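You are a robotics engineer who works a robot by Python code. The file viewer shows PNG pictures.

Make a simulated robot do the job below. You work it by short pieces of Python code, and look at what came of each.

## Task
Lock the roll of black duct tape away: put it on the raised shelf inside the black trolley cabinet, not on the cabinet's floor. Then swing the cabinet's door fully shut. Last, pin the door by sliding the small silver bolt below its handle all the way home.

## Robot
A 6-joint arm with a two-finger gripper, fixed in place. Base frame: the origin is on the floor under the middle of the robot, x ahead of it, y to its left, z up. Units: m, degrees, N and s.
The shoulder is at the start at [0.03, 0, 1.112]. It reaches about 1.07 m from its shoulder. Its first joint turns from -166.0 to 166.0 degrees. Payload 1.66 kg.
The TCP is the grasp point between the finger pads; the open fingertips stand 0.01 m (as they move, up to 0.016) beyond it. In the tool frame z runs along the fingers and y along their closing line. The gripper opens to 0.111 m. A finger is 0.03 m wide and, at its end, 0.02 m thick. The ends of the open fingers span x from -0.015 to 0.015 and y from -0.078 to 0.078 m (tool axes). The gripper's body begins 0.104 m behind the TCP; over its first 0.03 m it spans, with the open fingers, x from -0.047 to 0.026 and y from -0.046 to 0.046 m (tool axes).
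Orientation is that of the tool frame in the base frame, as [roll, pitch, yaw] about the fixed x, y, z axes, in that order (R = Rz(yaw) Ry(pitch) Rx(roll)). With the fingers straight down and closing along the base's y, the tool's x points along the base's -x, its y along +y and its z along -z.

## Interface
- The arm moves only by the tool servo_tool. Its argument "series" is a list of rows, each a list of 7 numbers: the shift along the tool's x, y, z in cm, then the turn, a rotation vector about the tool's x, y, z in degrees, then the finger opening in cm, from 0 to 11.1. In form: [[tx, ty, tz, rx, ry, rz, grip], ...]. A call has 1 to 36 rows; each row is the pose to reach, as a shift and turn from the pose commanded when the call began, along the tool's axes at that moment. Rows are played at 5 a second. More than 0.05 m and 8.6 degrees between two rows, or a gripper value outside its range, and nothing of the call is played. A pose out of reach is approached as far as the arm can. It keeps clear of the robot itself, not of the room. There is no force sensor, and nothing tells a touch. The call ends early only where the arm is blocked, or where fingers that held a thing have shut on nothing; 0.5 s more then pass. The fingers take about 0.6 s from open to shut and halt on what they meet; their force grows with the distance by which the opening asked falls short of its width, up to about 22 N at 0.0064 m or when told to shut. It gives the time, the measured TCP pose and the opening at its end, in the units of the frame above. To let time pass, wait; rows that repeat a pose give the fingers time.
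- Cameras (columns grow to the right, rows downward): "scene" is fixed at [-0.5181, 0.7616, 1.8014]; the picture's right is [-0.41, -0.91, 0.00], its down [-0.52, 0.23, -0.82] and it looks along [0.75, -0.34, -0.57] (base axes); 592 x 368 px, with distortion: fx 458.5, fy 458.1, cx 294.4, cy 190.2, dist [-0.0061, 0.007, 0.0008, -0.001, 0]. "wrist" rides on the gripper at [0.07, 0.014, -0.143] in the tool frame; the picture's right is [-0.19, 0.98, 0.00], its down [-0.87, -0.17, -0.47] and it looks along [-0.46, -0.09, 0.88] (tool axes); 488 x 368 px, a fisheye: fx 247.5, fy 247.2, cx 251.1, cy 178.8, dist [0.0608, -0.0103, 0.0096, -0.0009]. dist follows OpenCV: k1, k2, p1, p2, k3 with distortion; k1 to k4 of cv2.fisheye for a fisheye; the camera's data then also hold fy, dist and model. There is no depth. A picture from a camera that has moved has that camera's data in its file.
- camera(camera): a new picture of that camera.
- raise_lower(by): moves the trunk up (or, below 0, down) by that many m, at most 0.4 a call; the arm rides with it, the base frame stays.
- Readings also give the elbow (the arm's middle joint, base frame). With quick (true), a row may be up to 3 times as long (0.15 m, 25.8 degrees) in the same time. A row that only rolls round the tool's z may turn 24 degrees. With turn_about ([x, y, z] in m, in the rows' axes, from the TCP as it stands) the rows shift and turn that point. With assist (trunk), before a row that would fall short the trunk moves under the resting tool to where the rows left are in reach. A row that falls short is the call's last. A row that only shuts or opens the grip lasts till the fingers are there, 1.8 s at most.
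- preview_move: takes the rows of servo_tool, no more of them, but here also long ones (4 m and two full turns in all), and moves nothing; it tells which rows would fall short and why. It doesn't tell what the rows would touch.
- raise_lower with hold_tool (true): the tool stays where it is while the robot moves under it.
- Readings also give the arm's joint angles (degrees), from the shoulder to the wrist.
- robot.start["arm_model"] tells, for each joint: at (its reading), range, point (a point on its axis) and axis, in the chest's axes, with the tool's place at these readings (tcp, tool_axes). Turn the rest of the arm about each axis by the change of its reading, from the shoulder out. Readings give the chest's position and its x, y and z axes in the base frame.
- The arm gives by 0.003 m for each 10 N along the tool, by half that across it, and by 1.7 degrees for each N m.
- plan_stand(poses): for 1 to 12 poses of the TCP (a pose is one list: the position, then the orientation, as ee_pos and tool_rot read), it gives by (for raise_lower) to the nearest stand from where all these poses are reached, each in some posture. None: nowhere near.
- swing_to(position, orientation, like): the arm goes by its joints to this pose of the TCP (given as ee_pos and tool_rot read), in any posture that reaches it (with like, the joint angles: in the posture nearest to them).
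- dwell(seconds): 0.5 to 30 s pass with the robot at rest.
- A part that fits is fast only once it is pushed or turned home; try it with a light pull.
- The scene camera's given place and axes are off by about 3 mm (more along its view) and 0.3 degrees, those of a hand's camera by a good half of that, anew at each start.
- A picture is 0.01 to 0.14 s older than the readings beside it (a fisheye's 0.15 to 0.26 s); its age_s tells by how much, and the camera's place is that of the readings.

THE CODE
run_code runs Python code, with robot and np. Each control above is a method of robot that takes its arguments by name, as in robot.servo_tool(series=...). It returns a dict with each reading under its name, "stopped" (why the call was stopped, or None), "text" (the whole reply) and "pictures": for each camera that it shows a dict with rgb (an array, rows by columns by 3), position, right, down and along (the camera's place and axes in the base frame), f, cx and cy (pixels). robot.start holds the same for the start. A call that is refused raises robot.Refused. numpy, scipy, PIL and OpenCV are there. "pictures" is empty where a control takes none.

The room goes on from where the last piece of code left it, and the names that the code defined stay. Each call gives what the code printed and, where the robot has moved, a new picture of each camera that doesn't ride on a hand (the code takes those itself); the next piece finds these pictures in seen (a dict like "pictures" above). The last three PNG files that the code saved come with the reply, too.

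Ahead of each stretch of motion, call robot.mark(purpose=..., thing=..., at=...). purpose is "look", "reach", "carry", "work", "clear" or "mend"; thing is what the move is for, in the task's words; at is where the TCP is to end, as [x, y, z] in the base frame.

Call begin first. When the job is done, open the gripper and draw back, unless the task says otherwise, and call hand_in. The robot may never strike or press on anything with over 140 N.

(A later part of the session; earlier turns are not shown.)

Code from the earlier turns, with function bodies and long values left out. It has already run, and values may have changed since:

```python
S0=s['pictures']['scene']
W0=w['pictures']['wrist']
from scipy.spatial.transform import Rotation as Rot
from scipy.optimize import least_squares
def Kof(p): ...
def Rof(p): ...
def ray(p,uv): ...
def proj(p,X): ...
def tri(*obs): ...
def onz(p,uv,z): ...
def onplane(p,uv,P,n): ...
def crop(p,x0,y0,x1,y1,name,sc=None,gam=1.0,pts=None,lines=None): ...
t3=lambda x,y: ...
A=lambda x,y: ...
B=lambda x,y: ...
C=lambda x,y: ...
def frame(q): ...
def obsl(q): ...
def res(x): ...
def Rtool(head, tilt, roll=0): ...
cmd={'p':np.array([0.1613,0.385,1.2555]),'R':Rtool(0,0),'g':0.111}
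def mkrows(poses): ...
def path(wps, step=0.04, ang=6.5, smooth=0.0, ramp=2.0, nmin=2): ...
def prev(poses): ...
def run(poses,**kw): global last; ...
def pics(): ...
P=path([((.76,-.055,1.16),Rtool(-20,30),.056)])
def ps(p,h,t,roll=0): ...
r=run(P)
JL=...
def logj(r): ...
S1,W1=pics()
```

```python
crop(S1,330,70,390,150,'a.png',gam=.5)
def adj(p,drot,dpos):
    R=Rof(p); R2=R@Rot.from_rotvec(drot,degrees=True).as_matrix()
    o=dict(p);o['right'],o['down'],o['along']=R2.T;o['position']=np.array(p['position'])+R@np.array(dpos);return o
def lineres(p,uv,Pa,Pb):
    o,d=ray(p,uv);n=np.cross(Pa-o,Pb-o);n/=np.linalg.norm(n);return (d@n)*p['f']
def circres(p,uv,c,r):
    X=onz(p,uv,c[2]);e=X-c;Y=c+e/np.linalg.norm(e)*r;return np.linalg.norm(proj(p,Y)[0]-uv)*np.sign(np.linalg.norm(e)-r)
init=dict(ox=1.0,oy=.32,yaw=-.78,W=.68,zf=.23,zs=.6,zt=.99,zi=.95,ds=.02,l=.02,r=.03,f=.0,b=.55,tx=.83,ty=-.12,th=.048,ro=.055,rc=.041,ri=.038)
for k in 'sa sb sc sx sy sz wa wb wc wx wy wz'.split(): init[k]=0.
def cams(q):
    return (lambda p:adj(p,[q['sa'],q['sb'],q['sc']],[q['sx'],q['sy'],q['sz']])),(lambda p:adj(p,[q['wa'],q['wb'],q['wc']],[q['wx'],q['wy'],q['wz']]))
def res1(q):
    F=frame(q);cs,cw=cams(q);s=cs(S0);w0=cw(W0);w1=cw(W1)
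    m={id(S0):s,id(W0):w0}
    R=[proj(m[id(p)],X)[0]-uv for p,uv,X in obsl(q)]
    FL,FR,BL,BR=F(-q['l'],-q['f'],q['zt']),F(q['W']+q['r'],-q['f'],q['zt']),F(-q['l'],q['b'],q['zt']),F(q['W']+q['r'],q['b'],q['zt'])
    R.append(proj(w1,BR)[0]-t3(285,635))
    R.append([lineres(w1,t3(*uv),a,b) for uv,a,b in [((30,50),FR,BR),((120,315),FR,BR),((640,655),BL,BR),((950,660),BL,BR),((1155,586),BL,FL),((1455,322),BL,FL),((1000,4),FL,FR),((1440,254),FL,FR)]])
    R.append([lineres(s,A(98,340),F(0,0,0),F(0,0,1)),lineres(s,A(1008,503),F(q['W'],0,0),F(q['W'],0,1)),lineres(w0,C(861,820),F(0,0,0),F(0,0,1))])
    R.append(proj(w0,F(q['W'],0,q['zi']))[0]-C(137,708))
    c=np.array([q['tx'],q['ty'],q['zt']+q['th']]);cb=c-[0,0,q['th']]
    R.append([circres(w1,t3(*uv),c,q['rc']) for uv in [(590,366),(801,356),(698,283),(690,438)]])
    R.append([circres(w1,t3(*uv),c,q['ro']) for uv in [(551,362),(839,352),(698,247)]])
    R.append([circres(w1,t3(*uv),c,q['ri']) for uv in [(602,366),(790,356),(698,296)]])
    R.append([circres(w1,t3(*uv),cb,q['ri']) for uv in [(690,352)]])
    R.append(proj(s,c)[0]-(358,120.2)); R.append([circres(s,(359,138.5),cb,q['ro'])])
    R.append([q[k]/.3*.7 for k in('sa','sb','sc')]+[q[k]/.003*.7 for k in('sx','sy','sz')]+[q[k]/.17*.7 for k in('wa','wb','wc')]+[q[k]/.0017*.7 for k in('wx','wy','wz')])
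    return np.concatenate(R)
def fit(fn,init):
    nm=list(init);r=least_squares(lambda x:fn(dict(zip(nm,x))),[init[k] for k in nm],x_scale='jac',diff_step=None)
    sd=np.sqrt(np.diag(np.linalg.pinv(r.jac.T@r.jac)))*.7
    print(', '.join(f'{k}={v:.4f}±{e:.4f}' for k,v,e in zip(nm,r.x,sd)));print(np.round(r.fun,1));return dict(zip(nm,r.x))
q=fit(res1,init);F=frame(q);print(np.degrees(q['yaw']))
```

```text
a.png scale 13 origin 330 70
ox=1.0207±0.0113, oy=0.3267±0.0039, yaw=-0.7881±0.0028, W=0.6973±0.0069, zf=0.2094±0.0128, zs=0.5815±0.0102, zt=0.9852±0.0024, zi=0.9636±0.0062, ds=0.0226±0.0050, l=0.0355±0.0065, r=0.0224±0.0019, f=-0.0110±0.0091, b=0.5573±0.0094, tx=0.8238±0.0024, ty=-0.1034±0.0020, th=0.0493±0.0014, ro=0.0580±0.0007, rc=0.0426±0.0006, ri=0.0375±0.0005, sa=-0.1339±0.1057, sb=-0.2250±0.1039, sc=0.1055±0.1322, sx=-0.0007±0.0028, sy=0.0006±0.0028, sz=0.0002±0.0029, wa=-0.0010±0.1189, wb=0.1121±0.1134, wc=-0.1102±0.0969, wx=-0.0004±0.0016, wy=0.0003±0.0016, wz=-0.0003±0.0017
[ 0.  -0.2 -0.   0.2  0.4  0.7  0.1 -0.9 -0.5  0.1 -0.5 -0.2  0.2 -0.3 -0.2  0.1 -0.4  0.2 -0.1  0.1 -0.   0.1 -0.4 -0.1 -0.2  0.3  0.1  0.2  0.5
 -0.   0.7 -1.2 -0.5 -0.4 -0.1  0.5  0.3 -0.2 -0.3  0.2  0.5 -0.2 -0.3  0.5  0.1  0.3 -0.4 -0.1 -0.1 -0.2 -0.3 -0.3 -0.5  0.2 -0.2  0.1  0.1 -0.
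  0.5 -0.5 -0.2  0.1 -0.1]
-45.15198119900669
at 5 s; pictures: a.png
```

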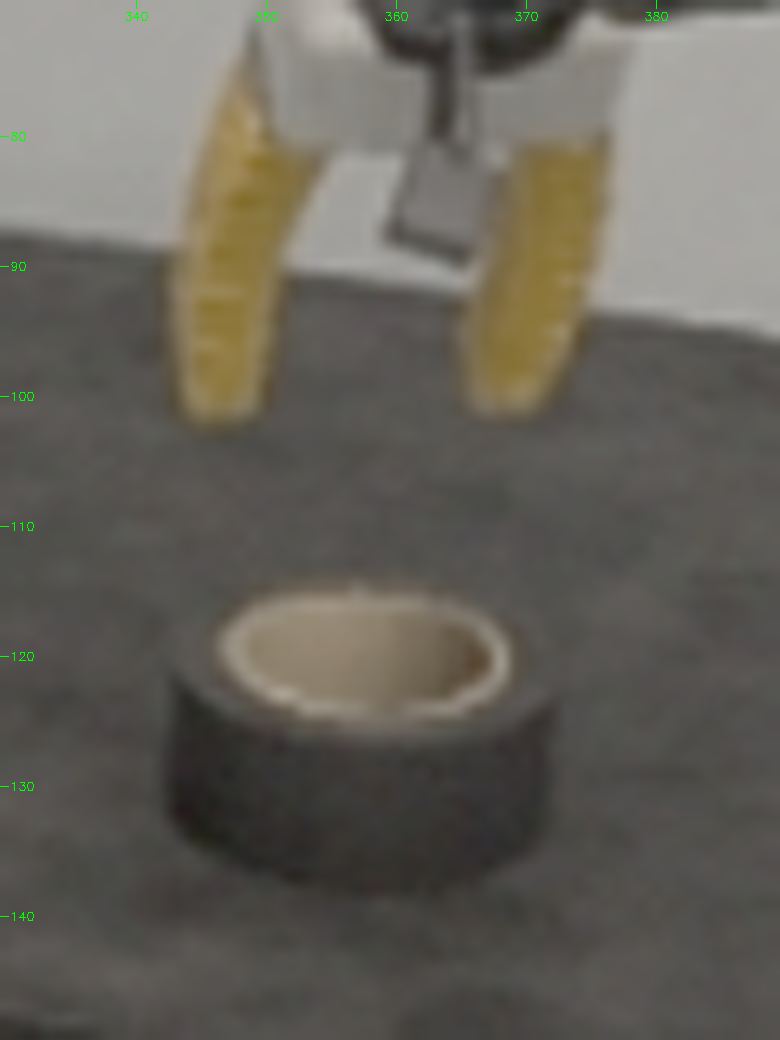

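```python
hd=np.radians(-20);fw=np.array([np.cos(hd),np.sin(hd),0]);lf=np.array([-np.sin(hd),np.cos(hd),0])
Rg=Rtool(-20,25)
tc=np.array([q['tx'],q['ty'],q['zt']])
G=tc+lf*.047+fw*.003+[0,0,.029];print(G)
zg=Rg.apply([0,0,1])
robot.mark(purpose='reach',thing='roll of black duct tape',at=G.tolist())
P=path([(G-.07*zg,Rg,.056),(G,Rg,.056)],step=.025,smooth=.02)
prev(P);r=run(P);logj(r)
S2,W2=pics()
crop(W2,0,0,488,368,'w.png',sc=3,gam=.6);crop(S2,320,80,400,150,'a.png',gam=.5)
```

```text
[ 0.8427 -0.0603  1.0142]
9 rows: every row is in reach
time: 7.0
ee_pos: [0.8446, -0.0592, 1.0151]
tool_rot: [179.7, 25.3, 159.7]
width: 0.0575
joint angles: [1.9, 49.9, 0.0, 109.2, -8.3, 66.0, 20.1]
elbow: [0.3163, -0.0096, 1.3538]
joints allow a turn about the tool's z of: [150.0, -190.0]
trunk travel left (down, up): [-0.11, 0.48]
chest position: [0.0003, -0.0003, 1.1115]
chest axes: [[1.0, 0.0, -0.0002], [0.0, 1.0, 0.0001], [0.0002, -0.0001, 1.0]]
stopped None err mm [1.9321 1.0699 0.8947] deg [ 0.1516 -0.3752 -0.1725]
w.png scale 3 origin 0 0
a.png scale 15 origin 320 80
at 7 s; pictures: scene, w.png, a.png
```

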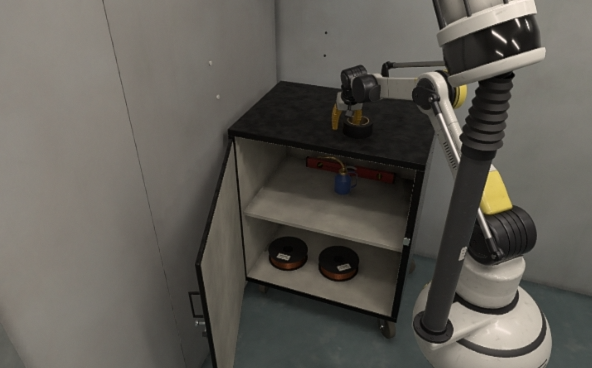

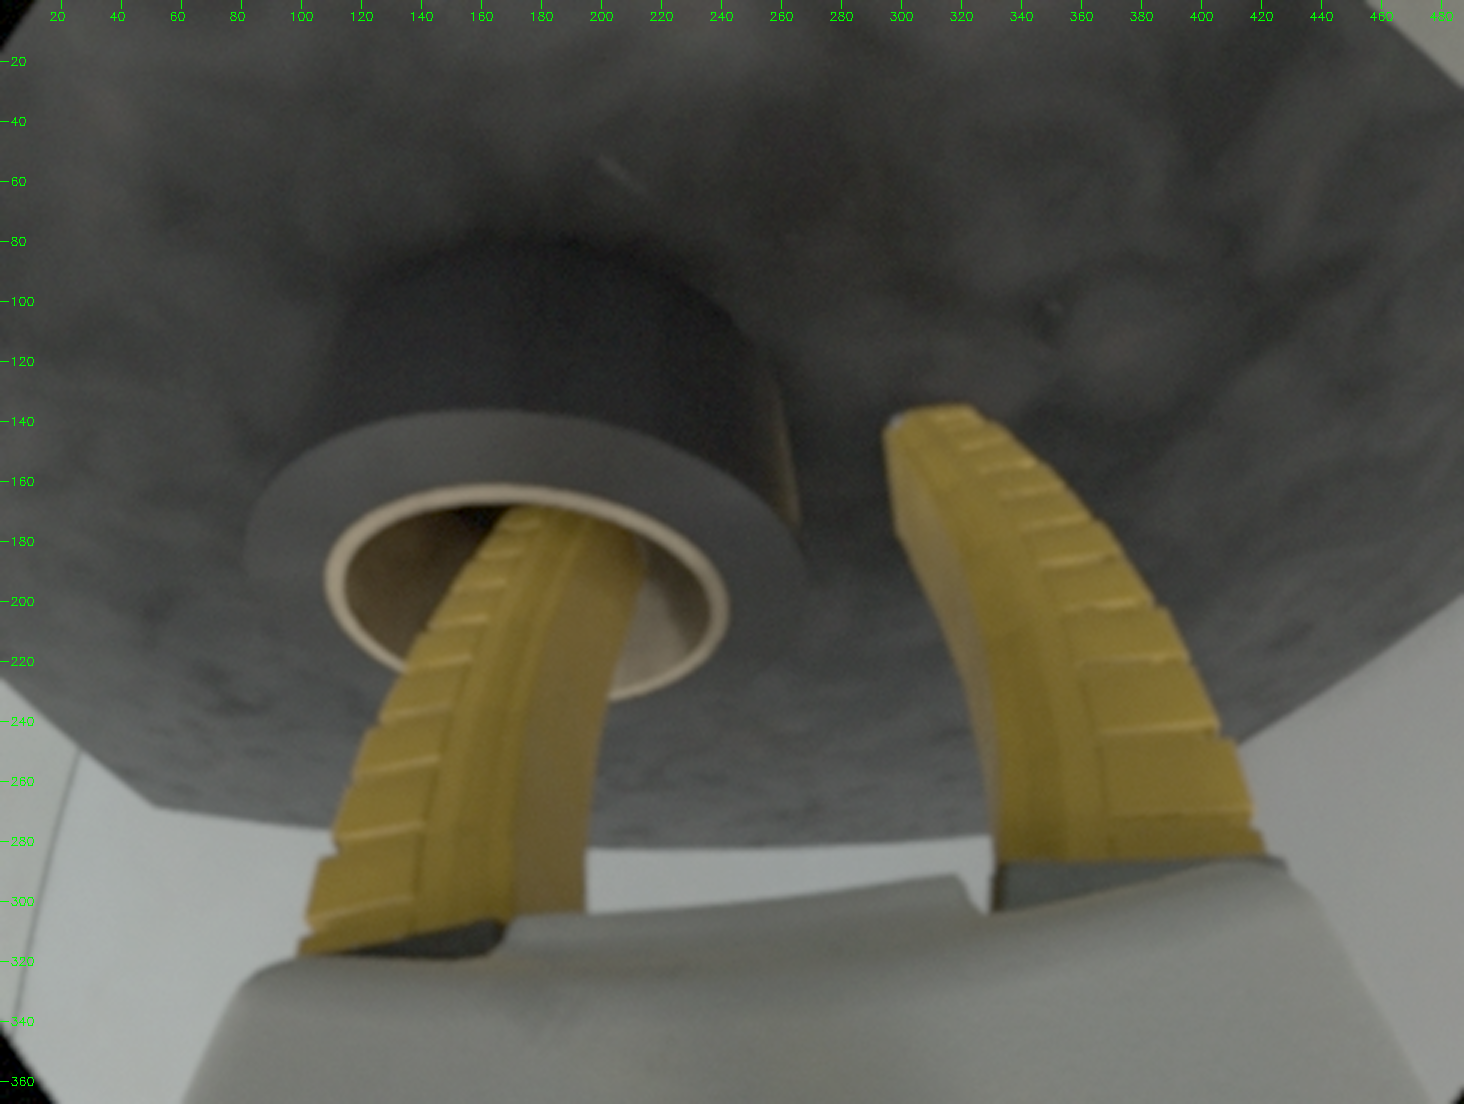

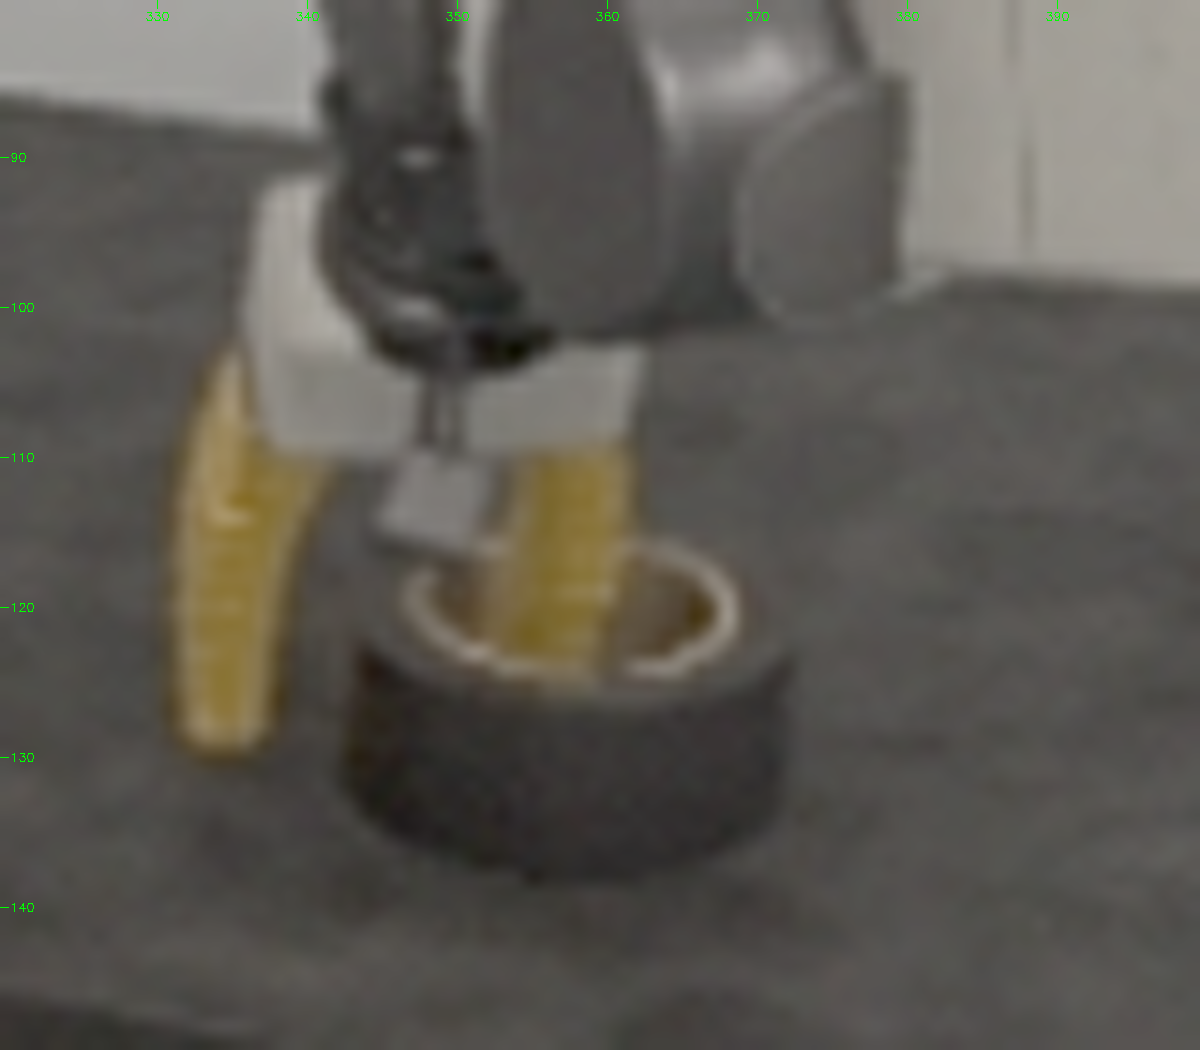

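```python
r=run([(G,Rg,0.0)])
S3,W3=pics()
crop(W3,0,0,488,368,'w.png',sc=3,gam=.6);crop(S3,320,80,400,150,'a.png',gam=.5)
```

```text
time: 8.0
ee_pos: [0.8435, -0.0596, 1.0145]
tool_rot: [-179.8, 25.2, 159.8]
width: 0.0151
joint angles: [1.8, 50.1, 0.0, 108.8, -8.6, 66.4, 20.2]
elbow: [0.3193, -0.0085, 1.3531]
joints allow a turn about the tool's z of: [150.0, -190.0]
trunk travel left (down, up): [-0.11, 0.48]
chest position: [-0.0, -0.0003, 1.1115]
chest axes: [[1.0, 0.0, 0.0001], [0.0, 1.0, 0.0], [-0.0001, 0.0, 1.0]]
stopped None err mm [0.8321 0.6699 0.2947] deg [-0.2388 -0.1256 -0.2848]
w.png scale 3 origin 0 0
a.png scale 15 origin 320 80
at 8 s; pictures: scene, w.png, a.png
```

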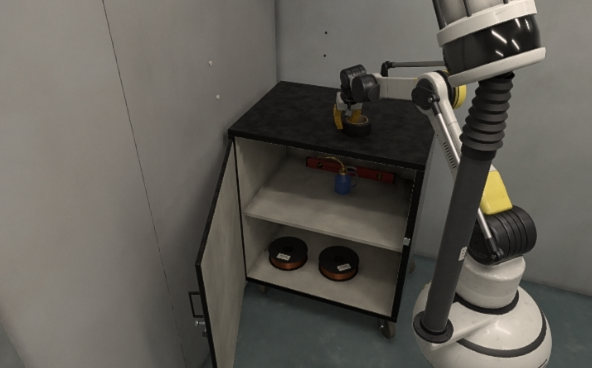

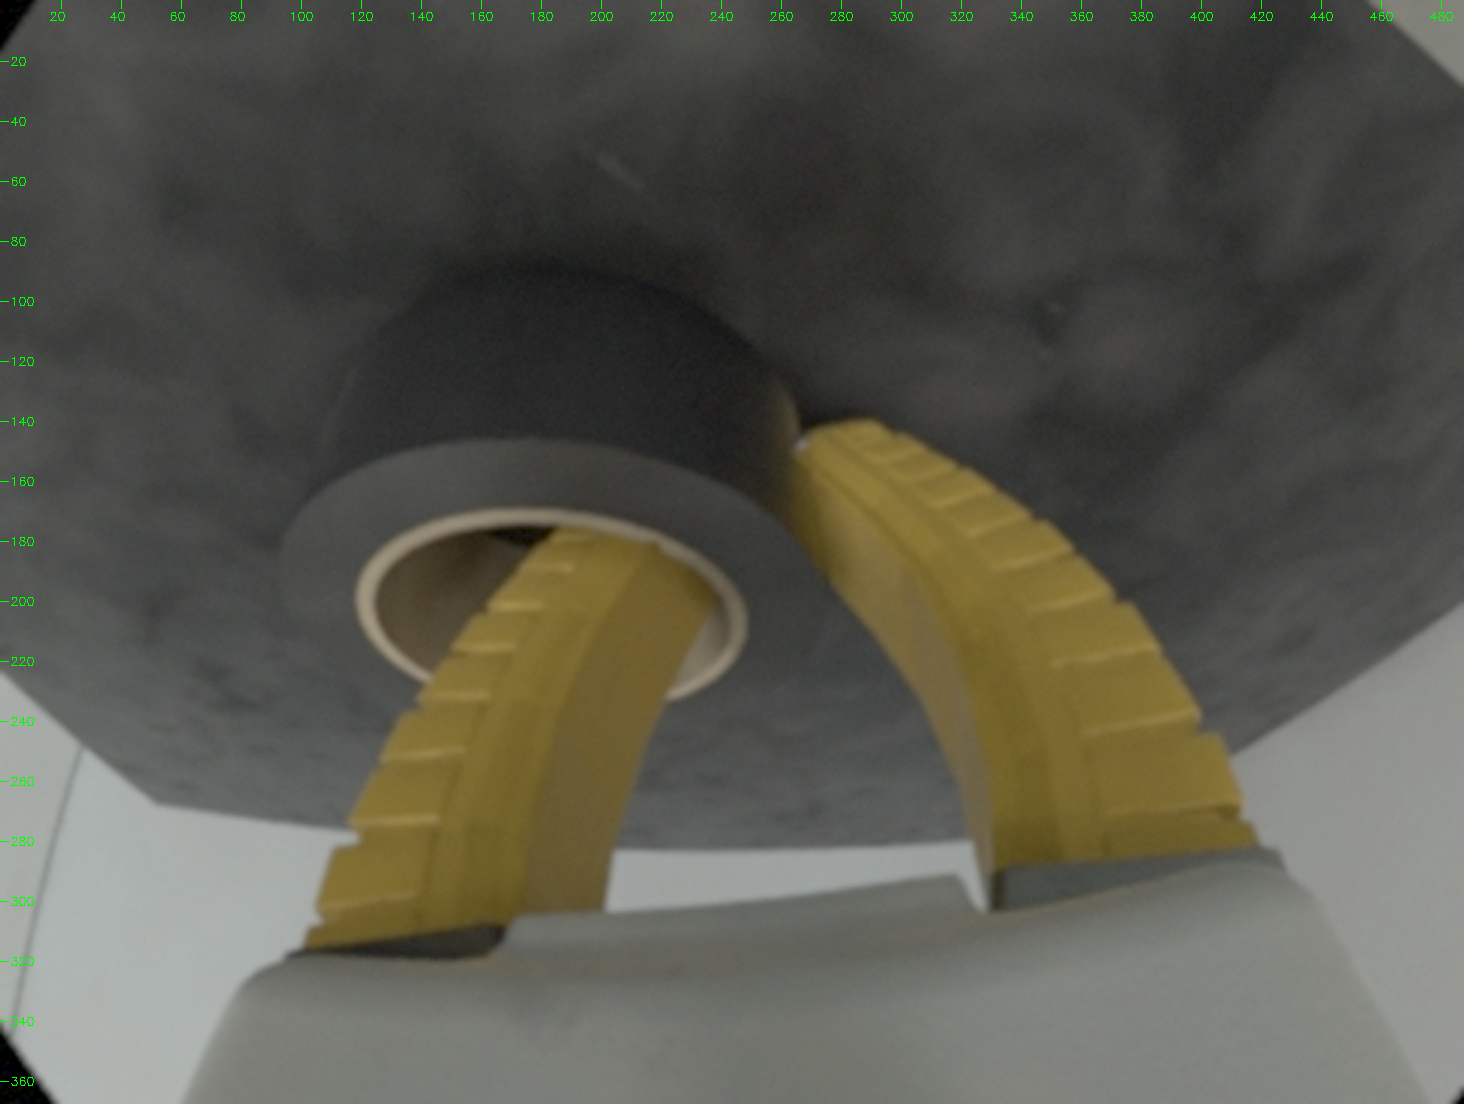

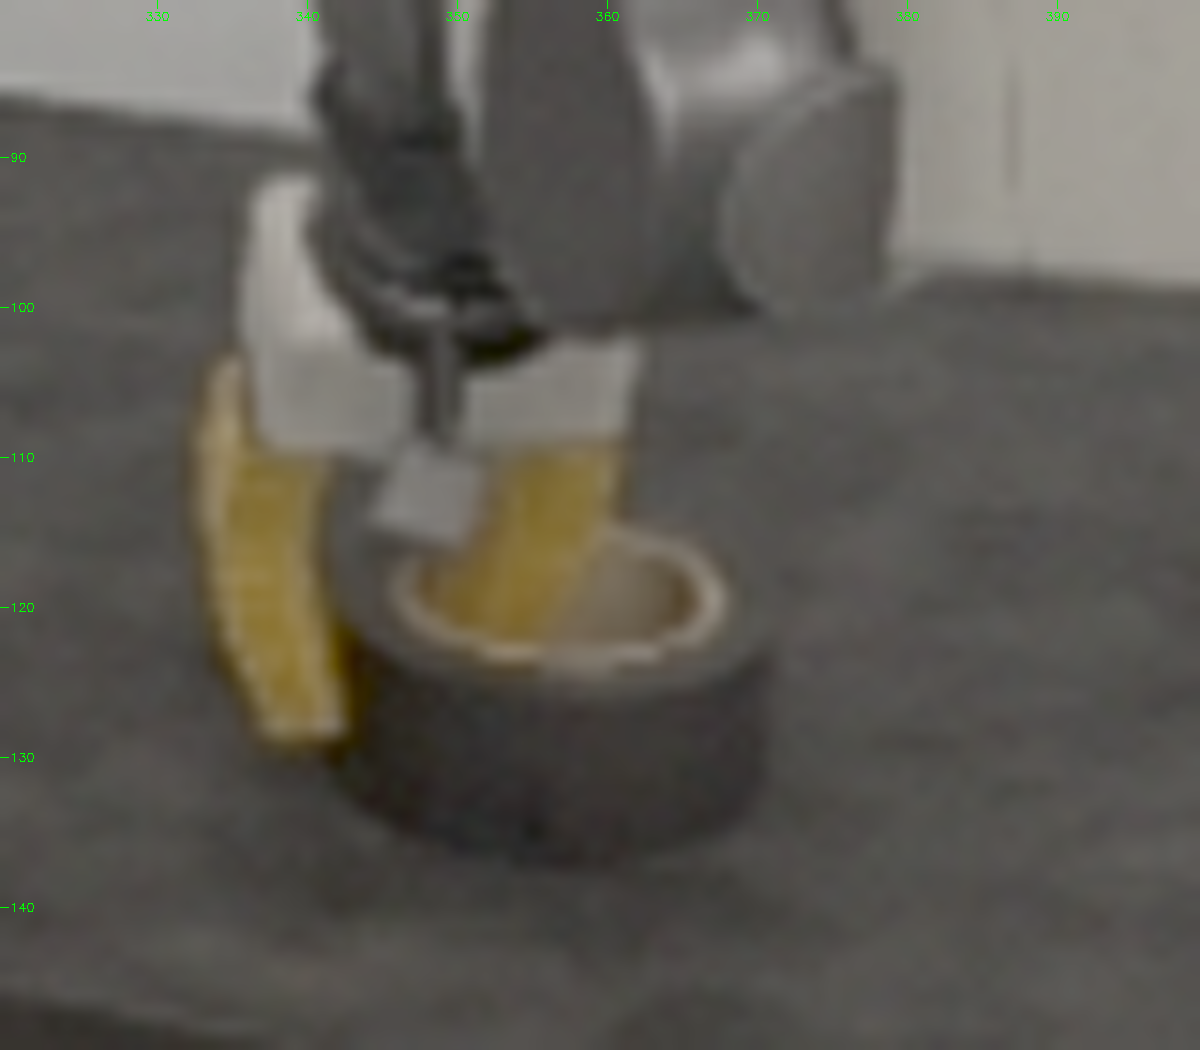

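```python
a=q['yaw'];v=np.array([np.cos(a),np.sin(a),0]);u=np.array([np.sin(a),-np.cos(a),0]);Z=np.array([0,0,1.])
robot.mark(purpose='carry',thing='roll of black duct tape',at=[.82,-.01,.615])
P=path([(G+.04*Z,Rg,0),(G+.06*Z-.04*v,Rg,0)],step=.025,smooth=.015)
r=run(P)
S4,W4=pics()
crop(W4,0,0,488,368,'w.png',sc=3,gam=.6);crop(S4,310,70,390,150,'a.png',gam=.5)
```

```text
time: 9.7
ee_pos: [0.8135, -0.031, 1.0738]
tool_rot: [-179.9, 25.0, 159.9]
width: 0.0146
joint angles: [-0.4, 42.0, 0.0, 105.0, -9.4, 66.7, 22.5]
elbow: [0.2809, 0.001, 1.3904]
joints allow a turn about the tool's z of: [150.0, -190.0]
trunk travel left (down, up): [-0.11, 0.48]
chest position: [0.0003, -0.0002, 1.1115]
chest axes: [[1.0, 0.0, -0.0002], [0.0, 1.0, 0.0], [0.0002, 0.0, 1.0]]
stopped None err mm [-0.9587  0.9107 -0.4053] deg [-0.0851  0.0311 -0.1423]
w.png scale 3 origin 0 0
a.png scale 13 origin 310 70
at 10 s; pictures: scene, w.png, a.png
```

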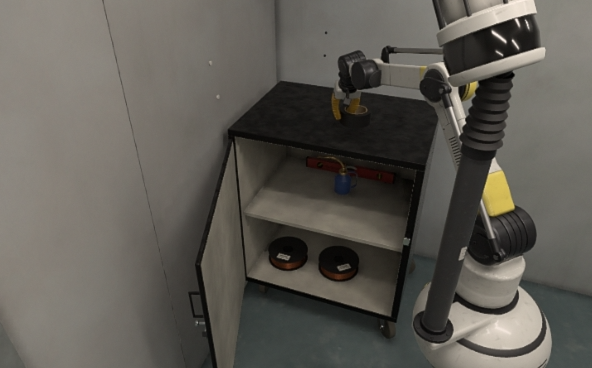

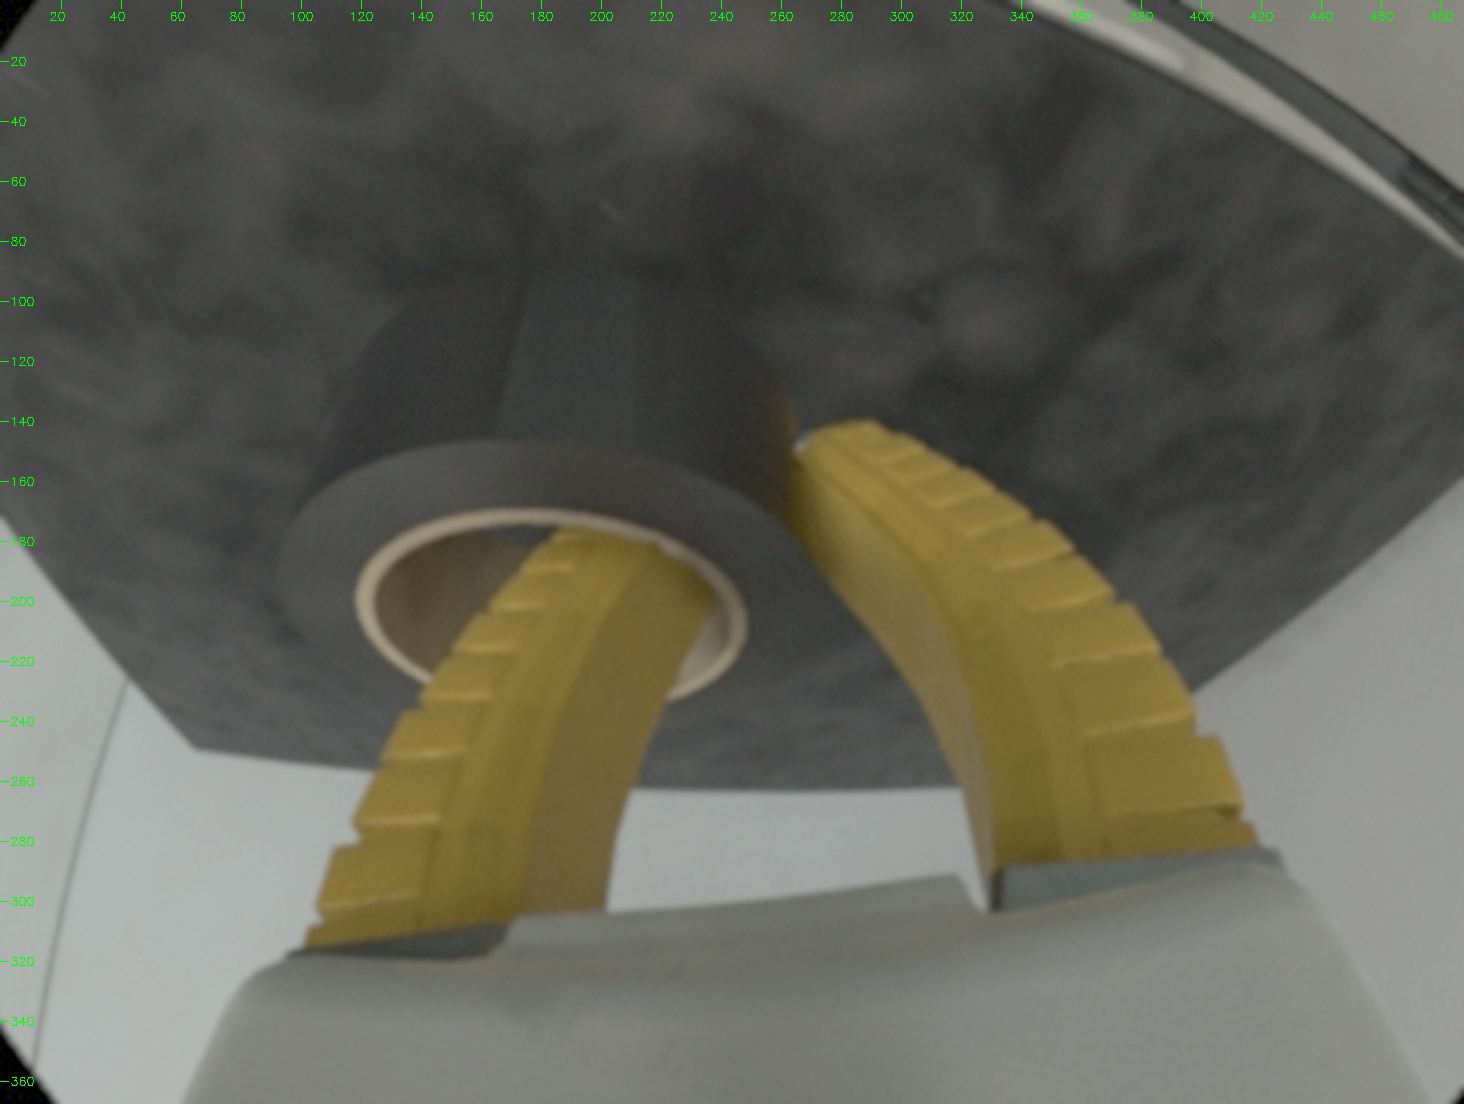

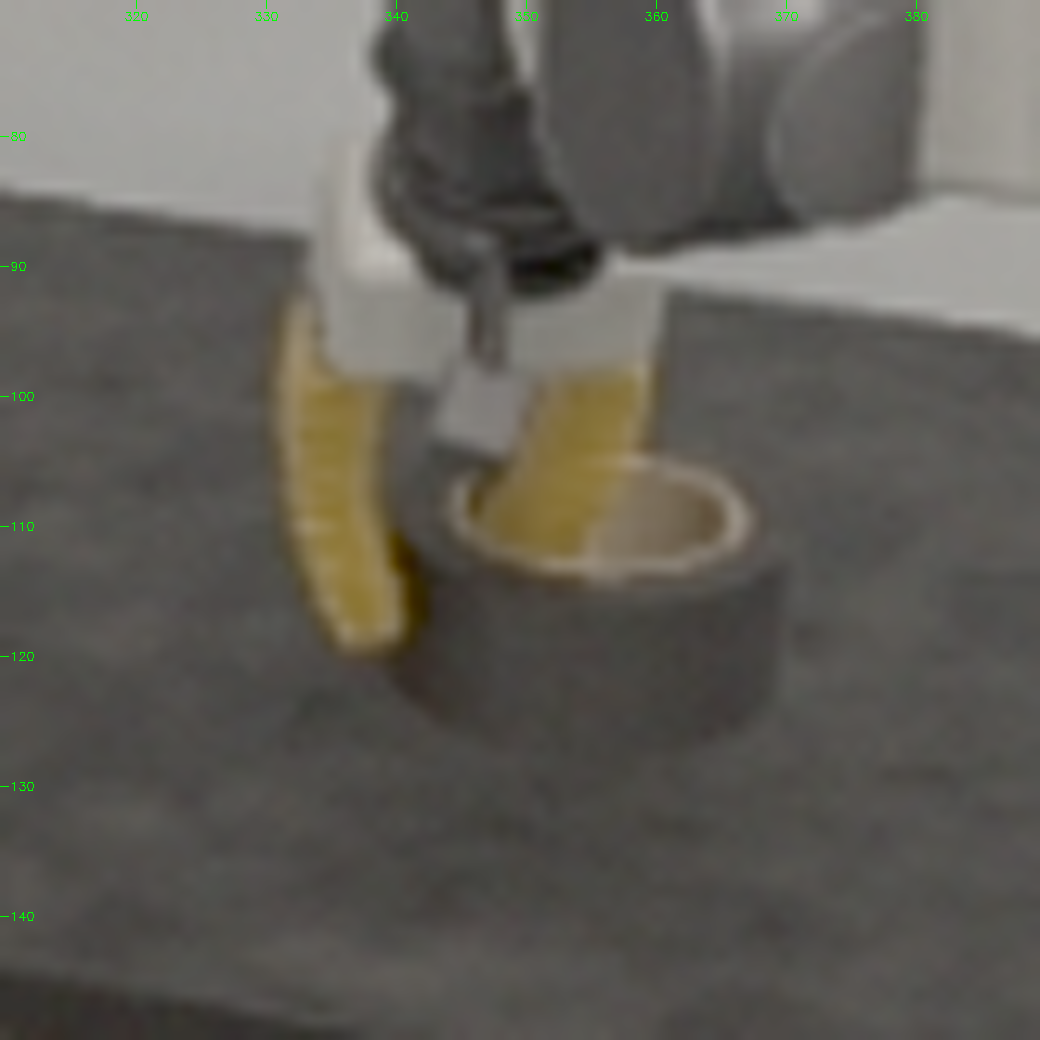

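```python
out=G-.28*v
P=path([(out+.06*Z,Rg,0),(np.r_[out[:2],.80],Rg,0)],step=.035,smooth=.06)
pr=prev(P)
if 'every row' in pr['text']:
    r=run(P);logj(r)
    S5,W5=pics()
    if r['stopped'] is None:
        r=robot.raise_lower(by=-.11);print(r['text'])
        S6,W6=pics()
        crop(W6,0,0,488,368,'w2.png',sc=3,gam=.7)
    crop(W5,0,0,488,368,'w.png',sc=3,gam=.7)
```

```text
17 rows: every row is in reach
time: 13.5
ee_pos: [0.6453, 0.1397, 0.8011]
tool_rot: [-179.9, 25.0, 159.9]
width: 0.0146
joint angles: [-18.8, 52.5, 0.0, 154.6, -16.4, 70.9, 41.8]
elbow: [0.3095, 0.0945, 1.3399]
joints allow a turn about the tool's z of: [130.0, -210.0]
trunk travel left (down, up): [-0.11, 0.48]
chest position: [0.0001, -0.0003, 1.1115]
chest axes: [[1.0, 0.0, -0.0001], [0.0, 1.0, 0.0], [0.0001, 0.0, 1.0]]
stopped None err mm [0.0962 1.4555 1.1   ] deg [-0.0851  0.0311 -0.1423]
time: 15.4
ee_pos: [0.645, 0.1387, 0.6926]
tool_rot: [-179.9, 25.0, 159.9]
width: 0.0146
joint angles: [-18.8, 52.2, 0.0, 154.5, -16.4, 70.8, 41.7]
elbow: [0.3085, 0.0939, 1.2303]
trunk travel left (down, up): [0.0, 0.59]
chest position: [0.0005, 0.0, 1.0029]
chest axes: [[1.0, 0.0, -0.0002], [0.0, 1.0, 0.0], [0.0002, 0.0, 1.0]]
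w2.png scale 3 origin 0 0
w.png scale 3 origin 0 0
at 15 s; pictures: scene, w2.png, w.png
```

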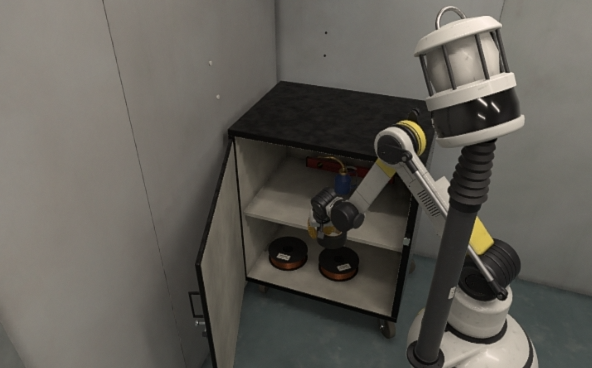

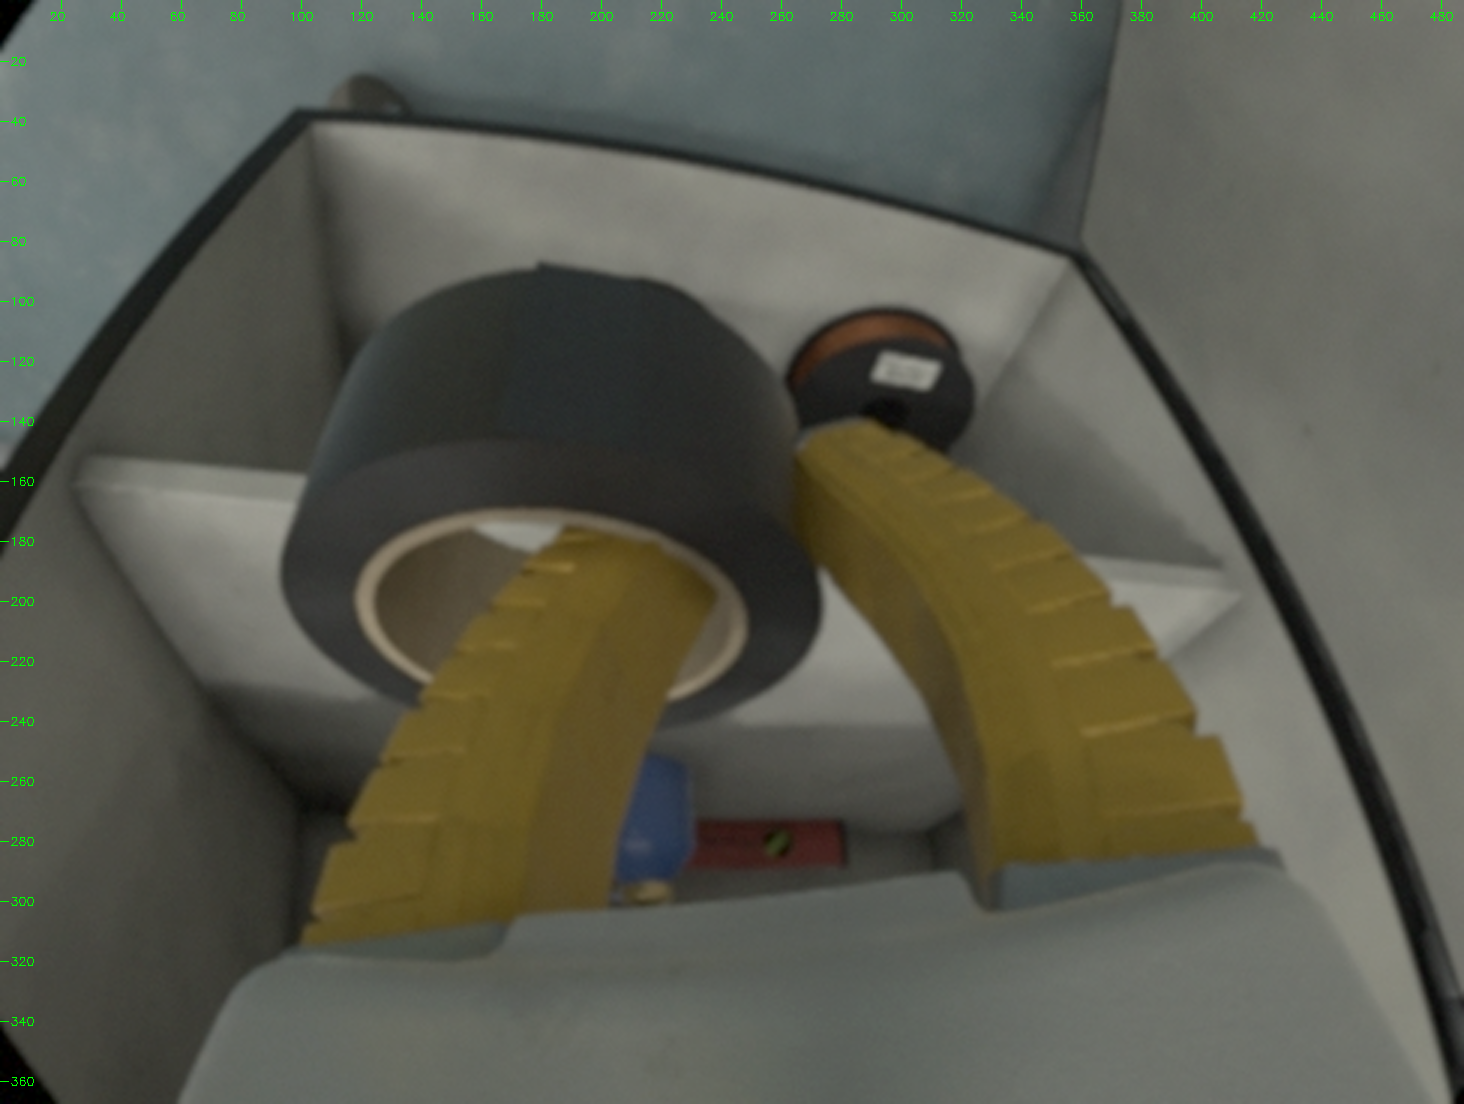

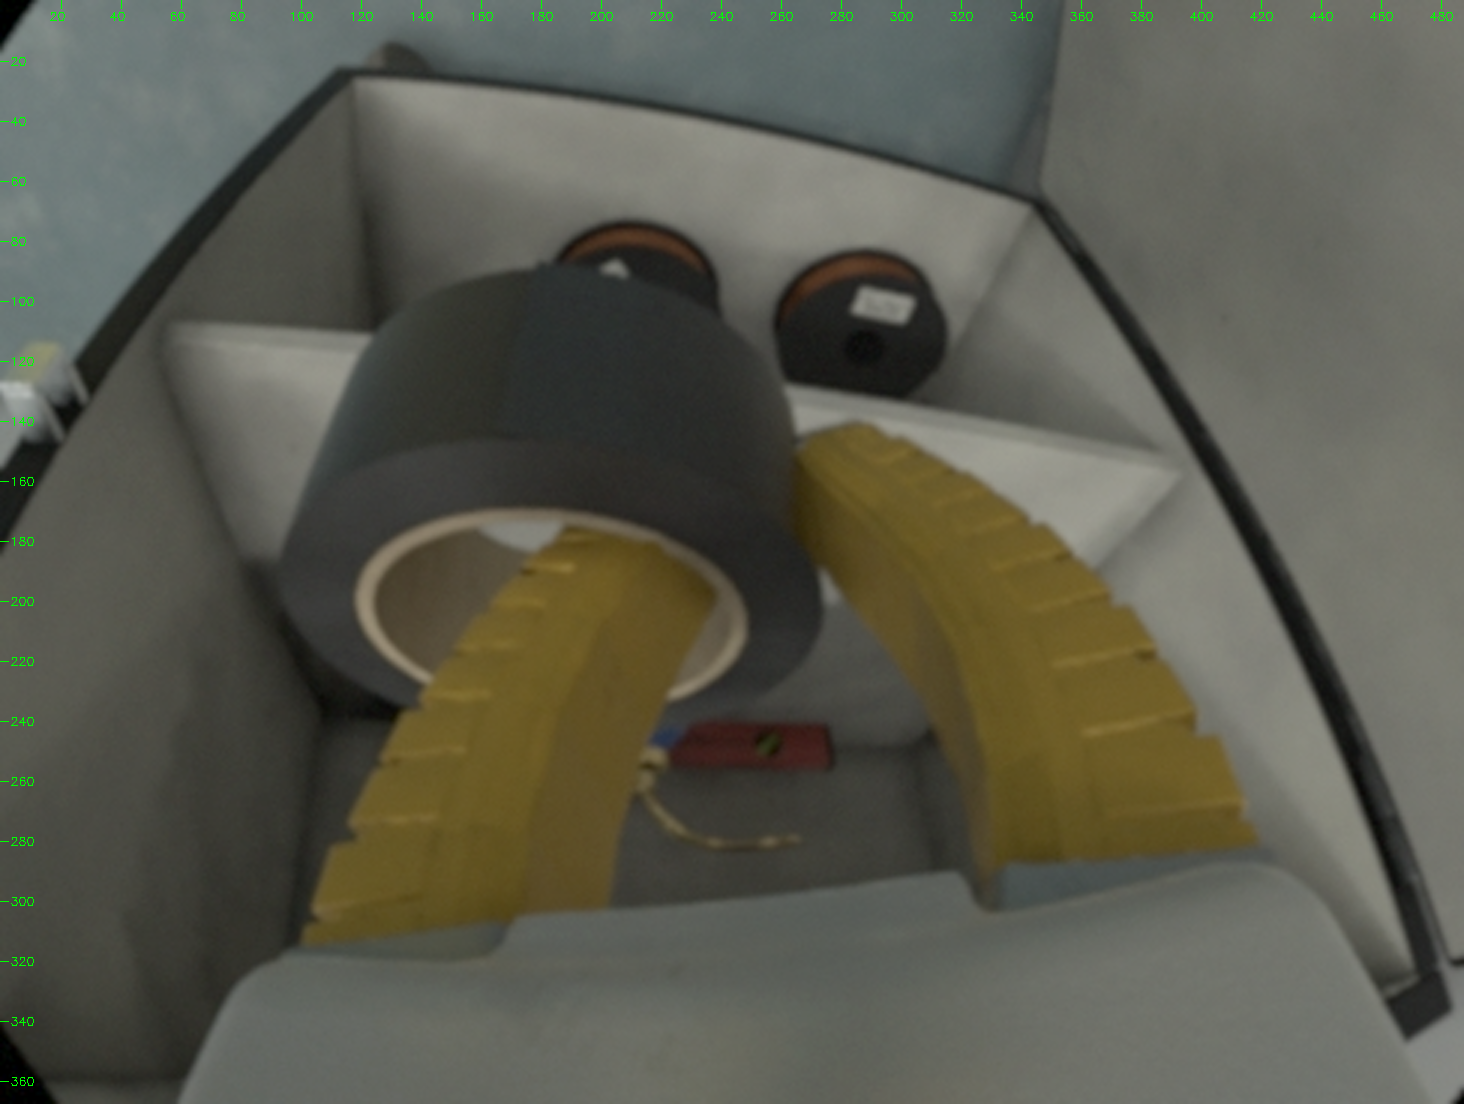

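```python
cmd['p']=cmd['p']+[0,0,-.1086]
def res2(q):
    F=frame(q);cs,cw=cams(q);w5=cw(W5);w6=cw(W6);w2=cw(W2);w4=cw(W4)
    R=[res1(q)];W=q['W']
    BR=F(q['W']+q['r'],q['b'],q['zt'])
    for p,uv,X in [(w5,(352,81),F(W,0,q['zf'])),(w5,(1033,208),F(0,0,q['zf'])),(w5,(1182,472),F(0,q['ds'],q['zs'])),(w5,(160,349),F(W,q['ds'],q['zs'])),(w5,(1417,972),F(0,0,q['zi'])),
                   (w6,(311,123),F(W,0,q['zf'])),(w6,(1071,260),F(0,0,q['zf'])),(w6,(1246,595),F(0,q['ds'],q['zs'])),(w6,(71,487),F(W,q['ds'],q['zs'])),
                   (w2,(155,806),BR),(w4,(195,748),BR),(w5,(1453,1008),F(-q['l'],-q['f'],q['zt']))]:
        R.append(proj(p,X)[0]-t3(*uv))
    c=np.array([q['tx'],q['ty'],q['zt']+q['th']])
    R.append([circres(w2,t3(*uv),c,q['rc']) for uv in [(325,578),(729,608),(500,484),(620,701)]])
    return np.concatenate(R)
q=fit(res2,q);F=frame(q);cs,cw=cams(q);print(np.degrees(q['yaw']))
a=q['yaw'];v=np.array([np.cos(a),np.sin(a),0]);u=np.array([np.sin(a),-np.cos(a),0])
def UV(X): e=np.array(X)-[q['ox'],q['oy'],0];return np.array([e@u,e@v,e[2]])
print('oil front',UV(onz(cw(W6),t3(655,755),q['zs'])),UV(onz(cs(S0),A(636,620),q['zs'])))
print('spout',UV(tri((cw(W5),t3(798,839)),(cs(S1),(318,159)))[0]))
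# roll pose in hand
w6=cw(W6)
def rres(x):
    c=x[:3];n=np.array([x[3],x[4],1]);n/=np.linalg.norm(n);o=[]
    for pts,rad,dz in [([(356,598),(747,622),(525,507),(680,699),(415,688)],q['rc'],0),([(281,575),(822,605),(530,438),(680,724)],q['ro'],0),([(520,269),(420,300),(720,305)],q['ro'],-q['th']),([(530,549)],q['ri'],-q['th'])]:
        for uv in pts:
            X=onplane(w6,t3(*uv),c+dz*n,n);o.append((np.linalg.norm(X-c-dz*n)-rad)*1000)
    return o
rr=least_squares(rres,[.63,.095,.71,0,0]);print(rr.x,np.round(rr.fun,1),'rel tcp',rr.x[:3]-[.645,.1387,.6926])
crop(W5,0,90,70,190,'a.png',gam=.7)
```

```text
ox=1.0308±0.0029, oy=0.3236±0.0021, yaw=-0.7821±0.0020, W=0.7028±0.0027, zf=0.1975±0.0037, zs=0.5788±0.0022, zt=0.9867±0.0019, zi=0.9561±0.0021, ds=0.0203±0.0013, l=0.0279±0.0024, r=0.0244±0.0014, f=0.0006±0.0016, b=0.5415±0.0028, tx=0.8220±0.0018, ty=-0.1039±0.0018, th=0.0488±0.0009, ro=0.0578±0.0006, rc=0.0421±0.0004, ri=0.0373±0.0005, sa=-0.1277±0.0957, sb=-0.2468±0.0969, sc=0.0308±0.1234, sx=0.0006±0.0028, sy=0.0003±0.0027, sz=-0.0004±0.0026, wa=0.0449±0.0798, wb=0.0574±0.0858, wc=-0.0207±0.0682, wx=-0.0009±0.0016, wy=0.0013±0.0016, wz=-0.0018±0.0015
[-0.1 -0.   0.1 -0.   0.5  0.8  0.1  0.2 -0.3  0.2  0.2 -0.4 -0.4  0.  -0.4  0.3 -0.6  0.5 -0.5 -0.5  0.4  0.8  0.3  0.  -0.9  0.1 -0.2 -0.4  0.3
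  0.3  1.1 -2.1 -0.5 -0.7 -0.1  1.4  0.7 -0.2  0.5  0.1  1.  -0.4  0.3  0.2 -0.2  0.8 -0.8  0.1  0.2 -0.  -0.4 -0.3 -0.6  0.1  0.1  0.1 -0.1  0.2
  0.2 -0.1 -0.4  0.5 -0.7  0.7 -0.4  0.1 -0.2 -0.1  1.8 -0.8 -1.1 -0.2  0.1  0.  -0.2  0.4  0.1 -1.4  0.  -0.2 -0.7  0.3  0.   0.8 -0.3  0.1  0.4
 -0.  -1.3  0.8  0.3]
-44.812574017148
oil front [0.3606 0.2975 0.5788] [0.3698 0.3028 0.5788]
spout [0.2627 0.2586 0.7675]
[0.6314 0.095  0.7155 0.0272 0.0371] [-0.4 -1.4  0.2  1.5  1.2 -0.9 -1.3  0.4 -0.7 -0.5 -0.9  2.1 -1. ] rel tcp [-0.0136 -0.0437  0.0229]
a.png scale 11 origin 0 90
at 15 s; pictures: a.png
```

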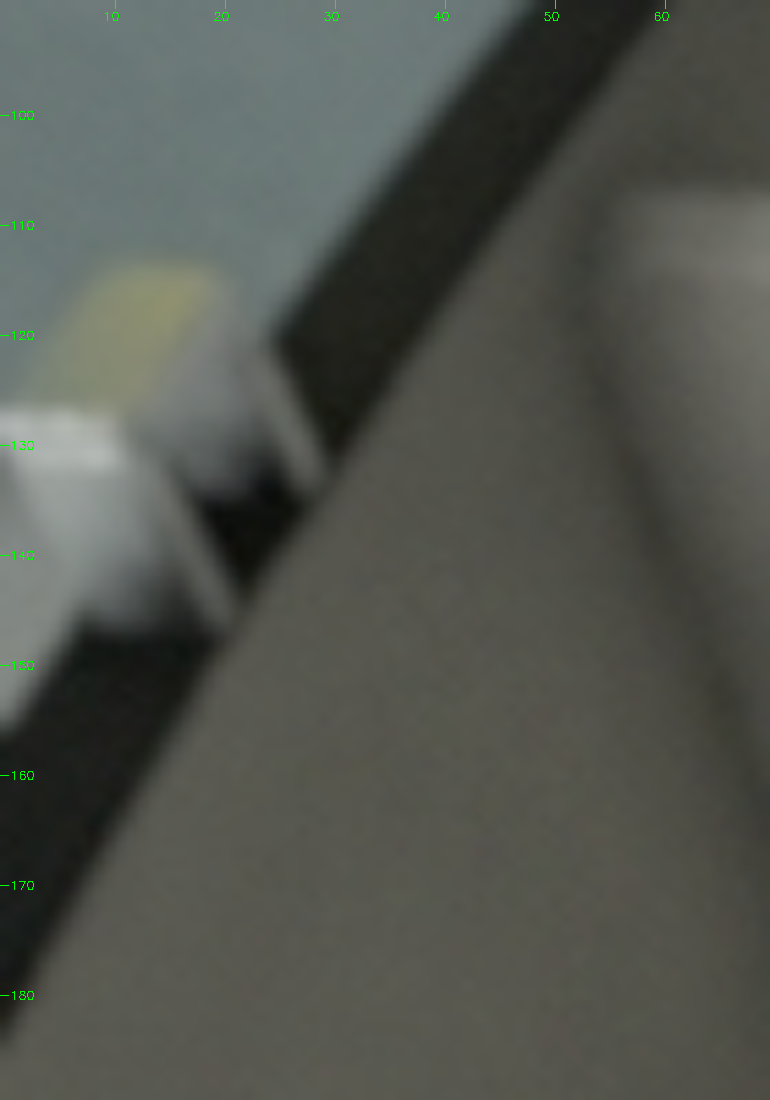

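```python
def armpts(p,R,zs=1.0029):
    w=np.array(p)-.25*R.apply([0,0,1]);e=w-[.03,0,zs];rr=np.hypot(e[0],e[1]);er=np.array([e[0]/rr,e[1]/rr,0]);el=np.array([-er[1],er[0],0])
    b=w-.1*er;d=np.hypot(rr-.1,e[2]);c=(.375**2+d*d-.345**2)/(2*.375*d)
    j2=np.arctan2(rr-.1,e[2])-np.arccos(np.clip(c,-1,1));E=np.array([.03,0,zs])+.375*(np.sin(j2)*er+np.cos(j2)*Z)
    j3=np.arctan2((b-E)@er,(b-E)[2]);tz=R.apply([0,0,1]);j5=np.arccos(tz@er);j4=np.arctan2(tz@el,-tz[2])
    return dict(w=w,b=b,E=E,er=er,el=el,j=np.degrees([-np.arctan2(er[1],er[0]),j2,j3%(2*np.pi),j4,j5]),c=c)
Aa=np.zeros((3,3));bb=np.zeros(3)
for k,uv in [(0,(376,27)),(1,(410,30)),(2,(386,67))]:
    ap=armpts(JL[k][1],Rot.from_euler('xyz',JL[k][2],degrees=True),1.1115);print(ap['j'],JL[k][0])
    M=np.stack([ap['er'],ap['el'],Z]);o,d=ray(cs(S0),uv);o=M@(o-ap['b']);d=M@d;N=np.eye(3)-np.outer(d,d);Aa+=N;bb+=N@o
crank=np.linalg.solve(Aa,bb);print('crank',crank)
Rp=Rot.from_rotvec([.03,-.03,0])*Rg
rel=(Rp*Rg.inv()).apply(rr.x[:3]-[.645,.1387,.6926]);print(rel)
PL=F(.44,.12,q['zs']+q['th'])-rel;print(PL,UV(PL))
ap=armpts(PL,Rp);print(ap['j'],UV(ap['w']),UV(ap['b']),UV(ap['b']+crank@np.stack([ap['er'],ap['el'],Z])),UV(ap['E']))
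crop(S6,290,110,440,260,'a.png',gam=.6);crop(S2,320,50,470,150,'b.png',gam=.6)
```

```text
[-71.1938  -5.834   86.5366  -0.0626  89.8732] [-71.2, -5.8, 0.0, 86.4, 0.0, 90.0, 71.2]
[  1.0993  27.7693 101.213  -10.7093  61.9165] [1.0, 27.6, 0.0, 101.1, -10.7, 61.9, 21.8]
[  1.8742  50.0929 108.7614  -8.1894  65.9773] [1.9, 49.9, 0.0, 109.2, -8.3, 66.0, 20.1]
crank [ 0.0102 -0.0644  0.0643]
[-0.0143 -0.0444  0.0211]
[ 0.8202 -0.0288  0.6065] [0.3984 0.0989 0.6065]
[ -0.0515  75.6216 140.1938  -7.4777  64.9067] [0.4524 0.0029 0.831 ] [ 0.5229 -0.0679  0.831 ] [ 0.5614 -0.0153  0.8953] [ 0.6787 -0.2245  1.096 ]
a.png scale 7 origin 290 110
b.png scale 9 origin 320 50
at 15 s; pictures: a.png, b.png
```

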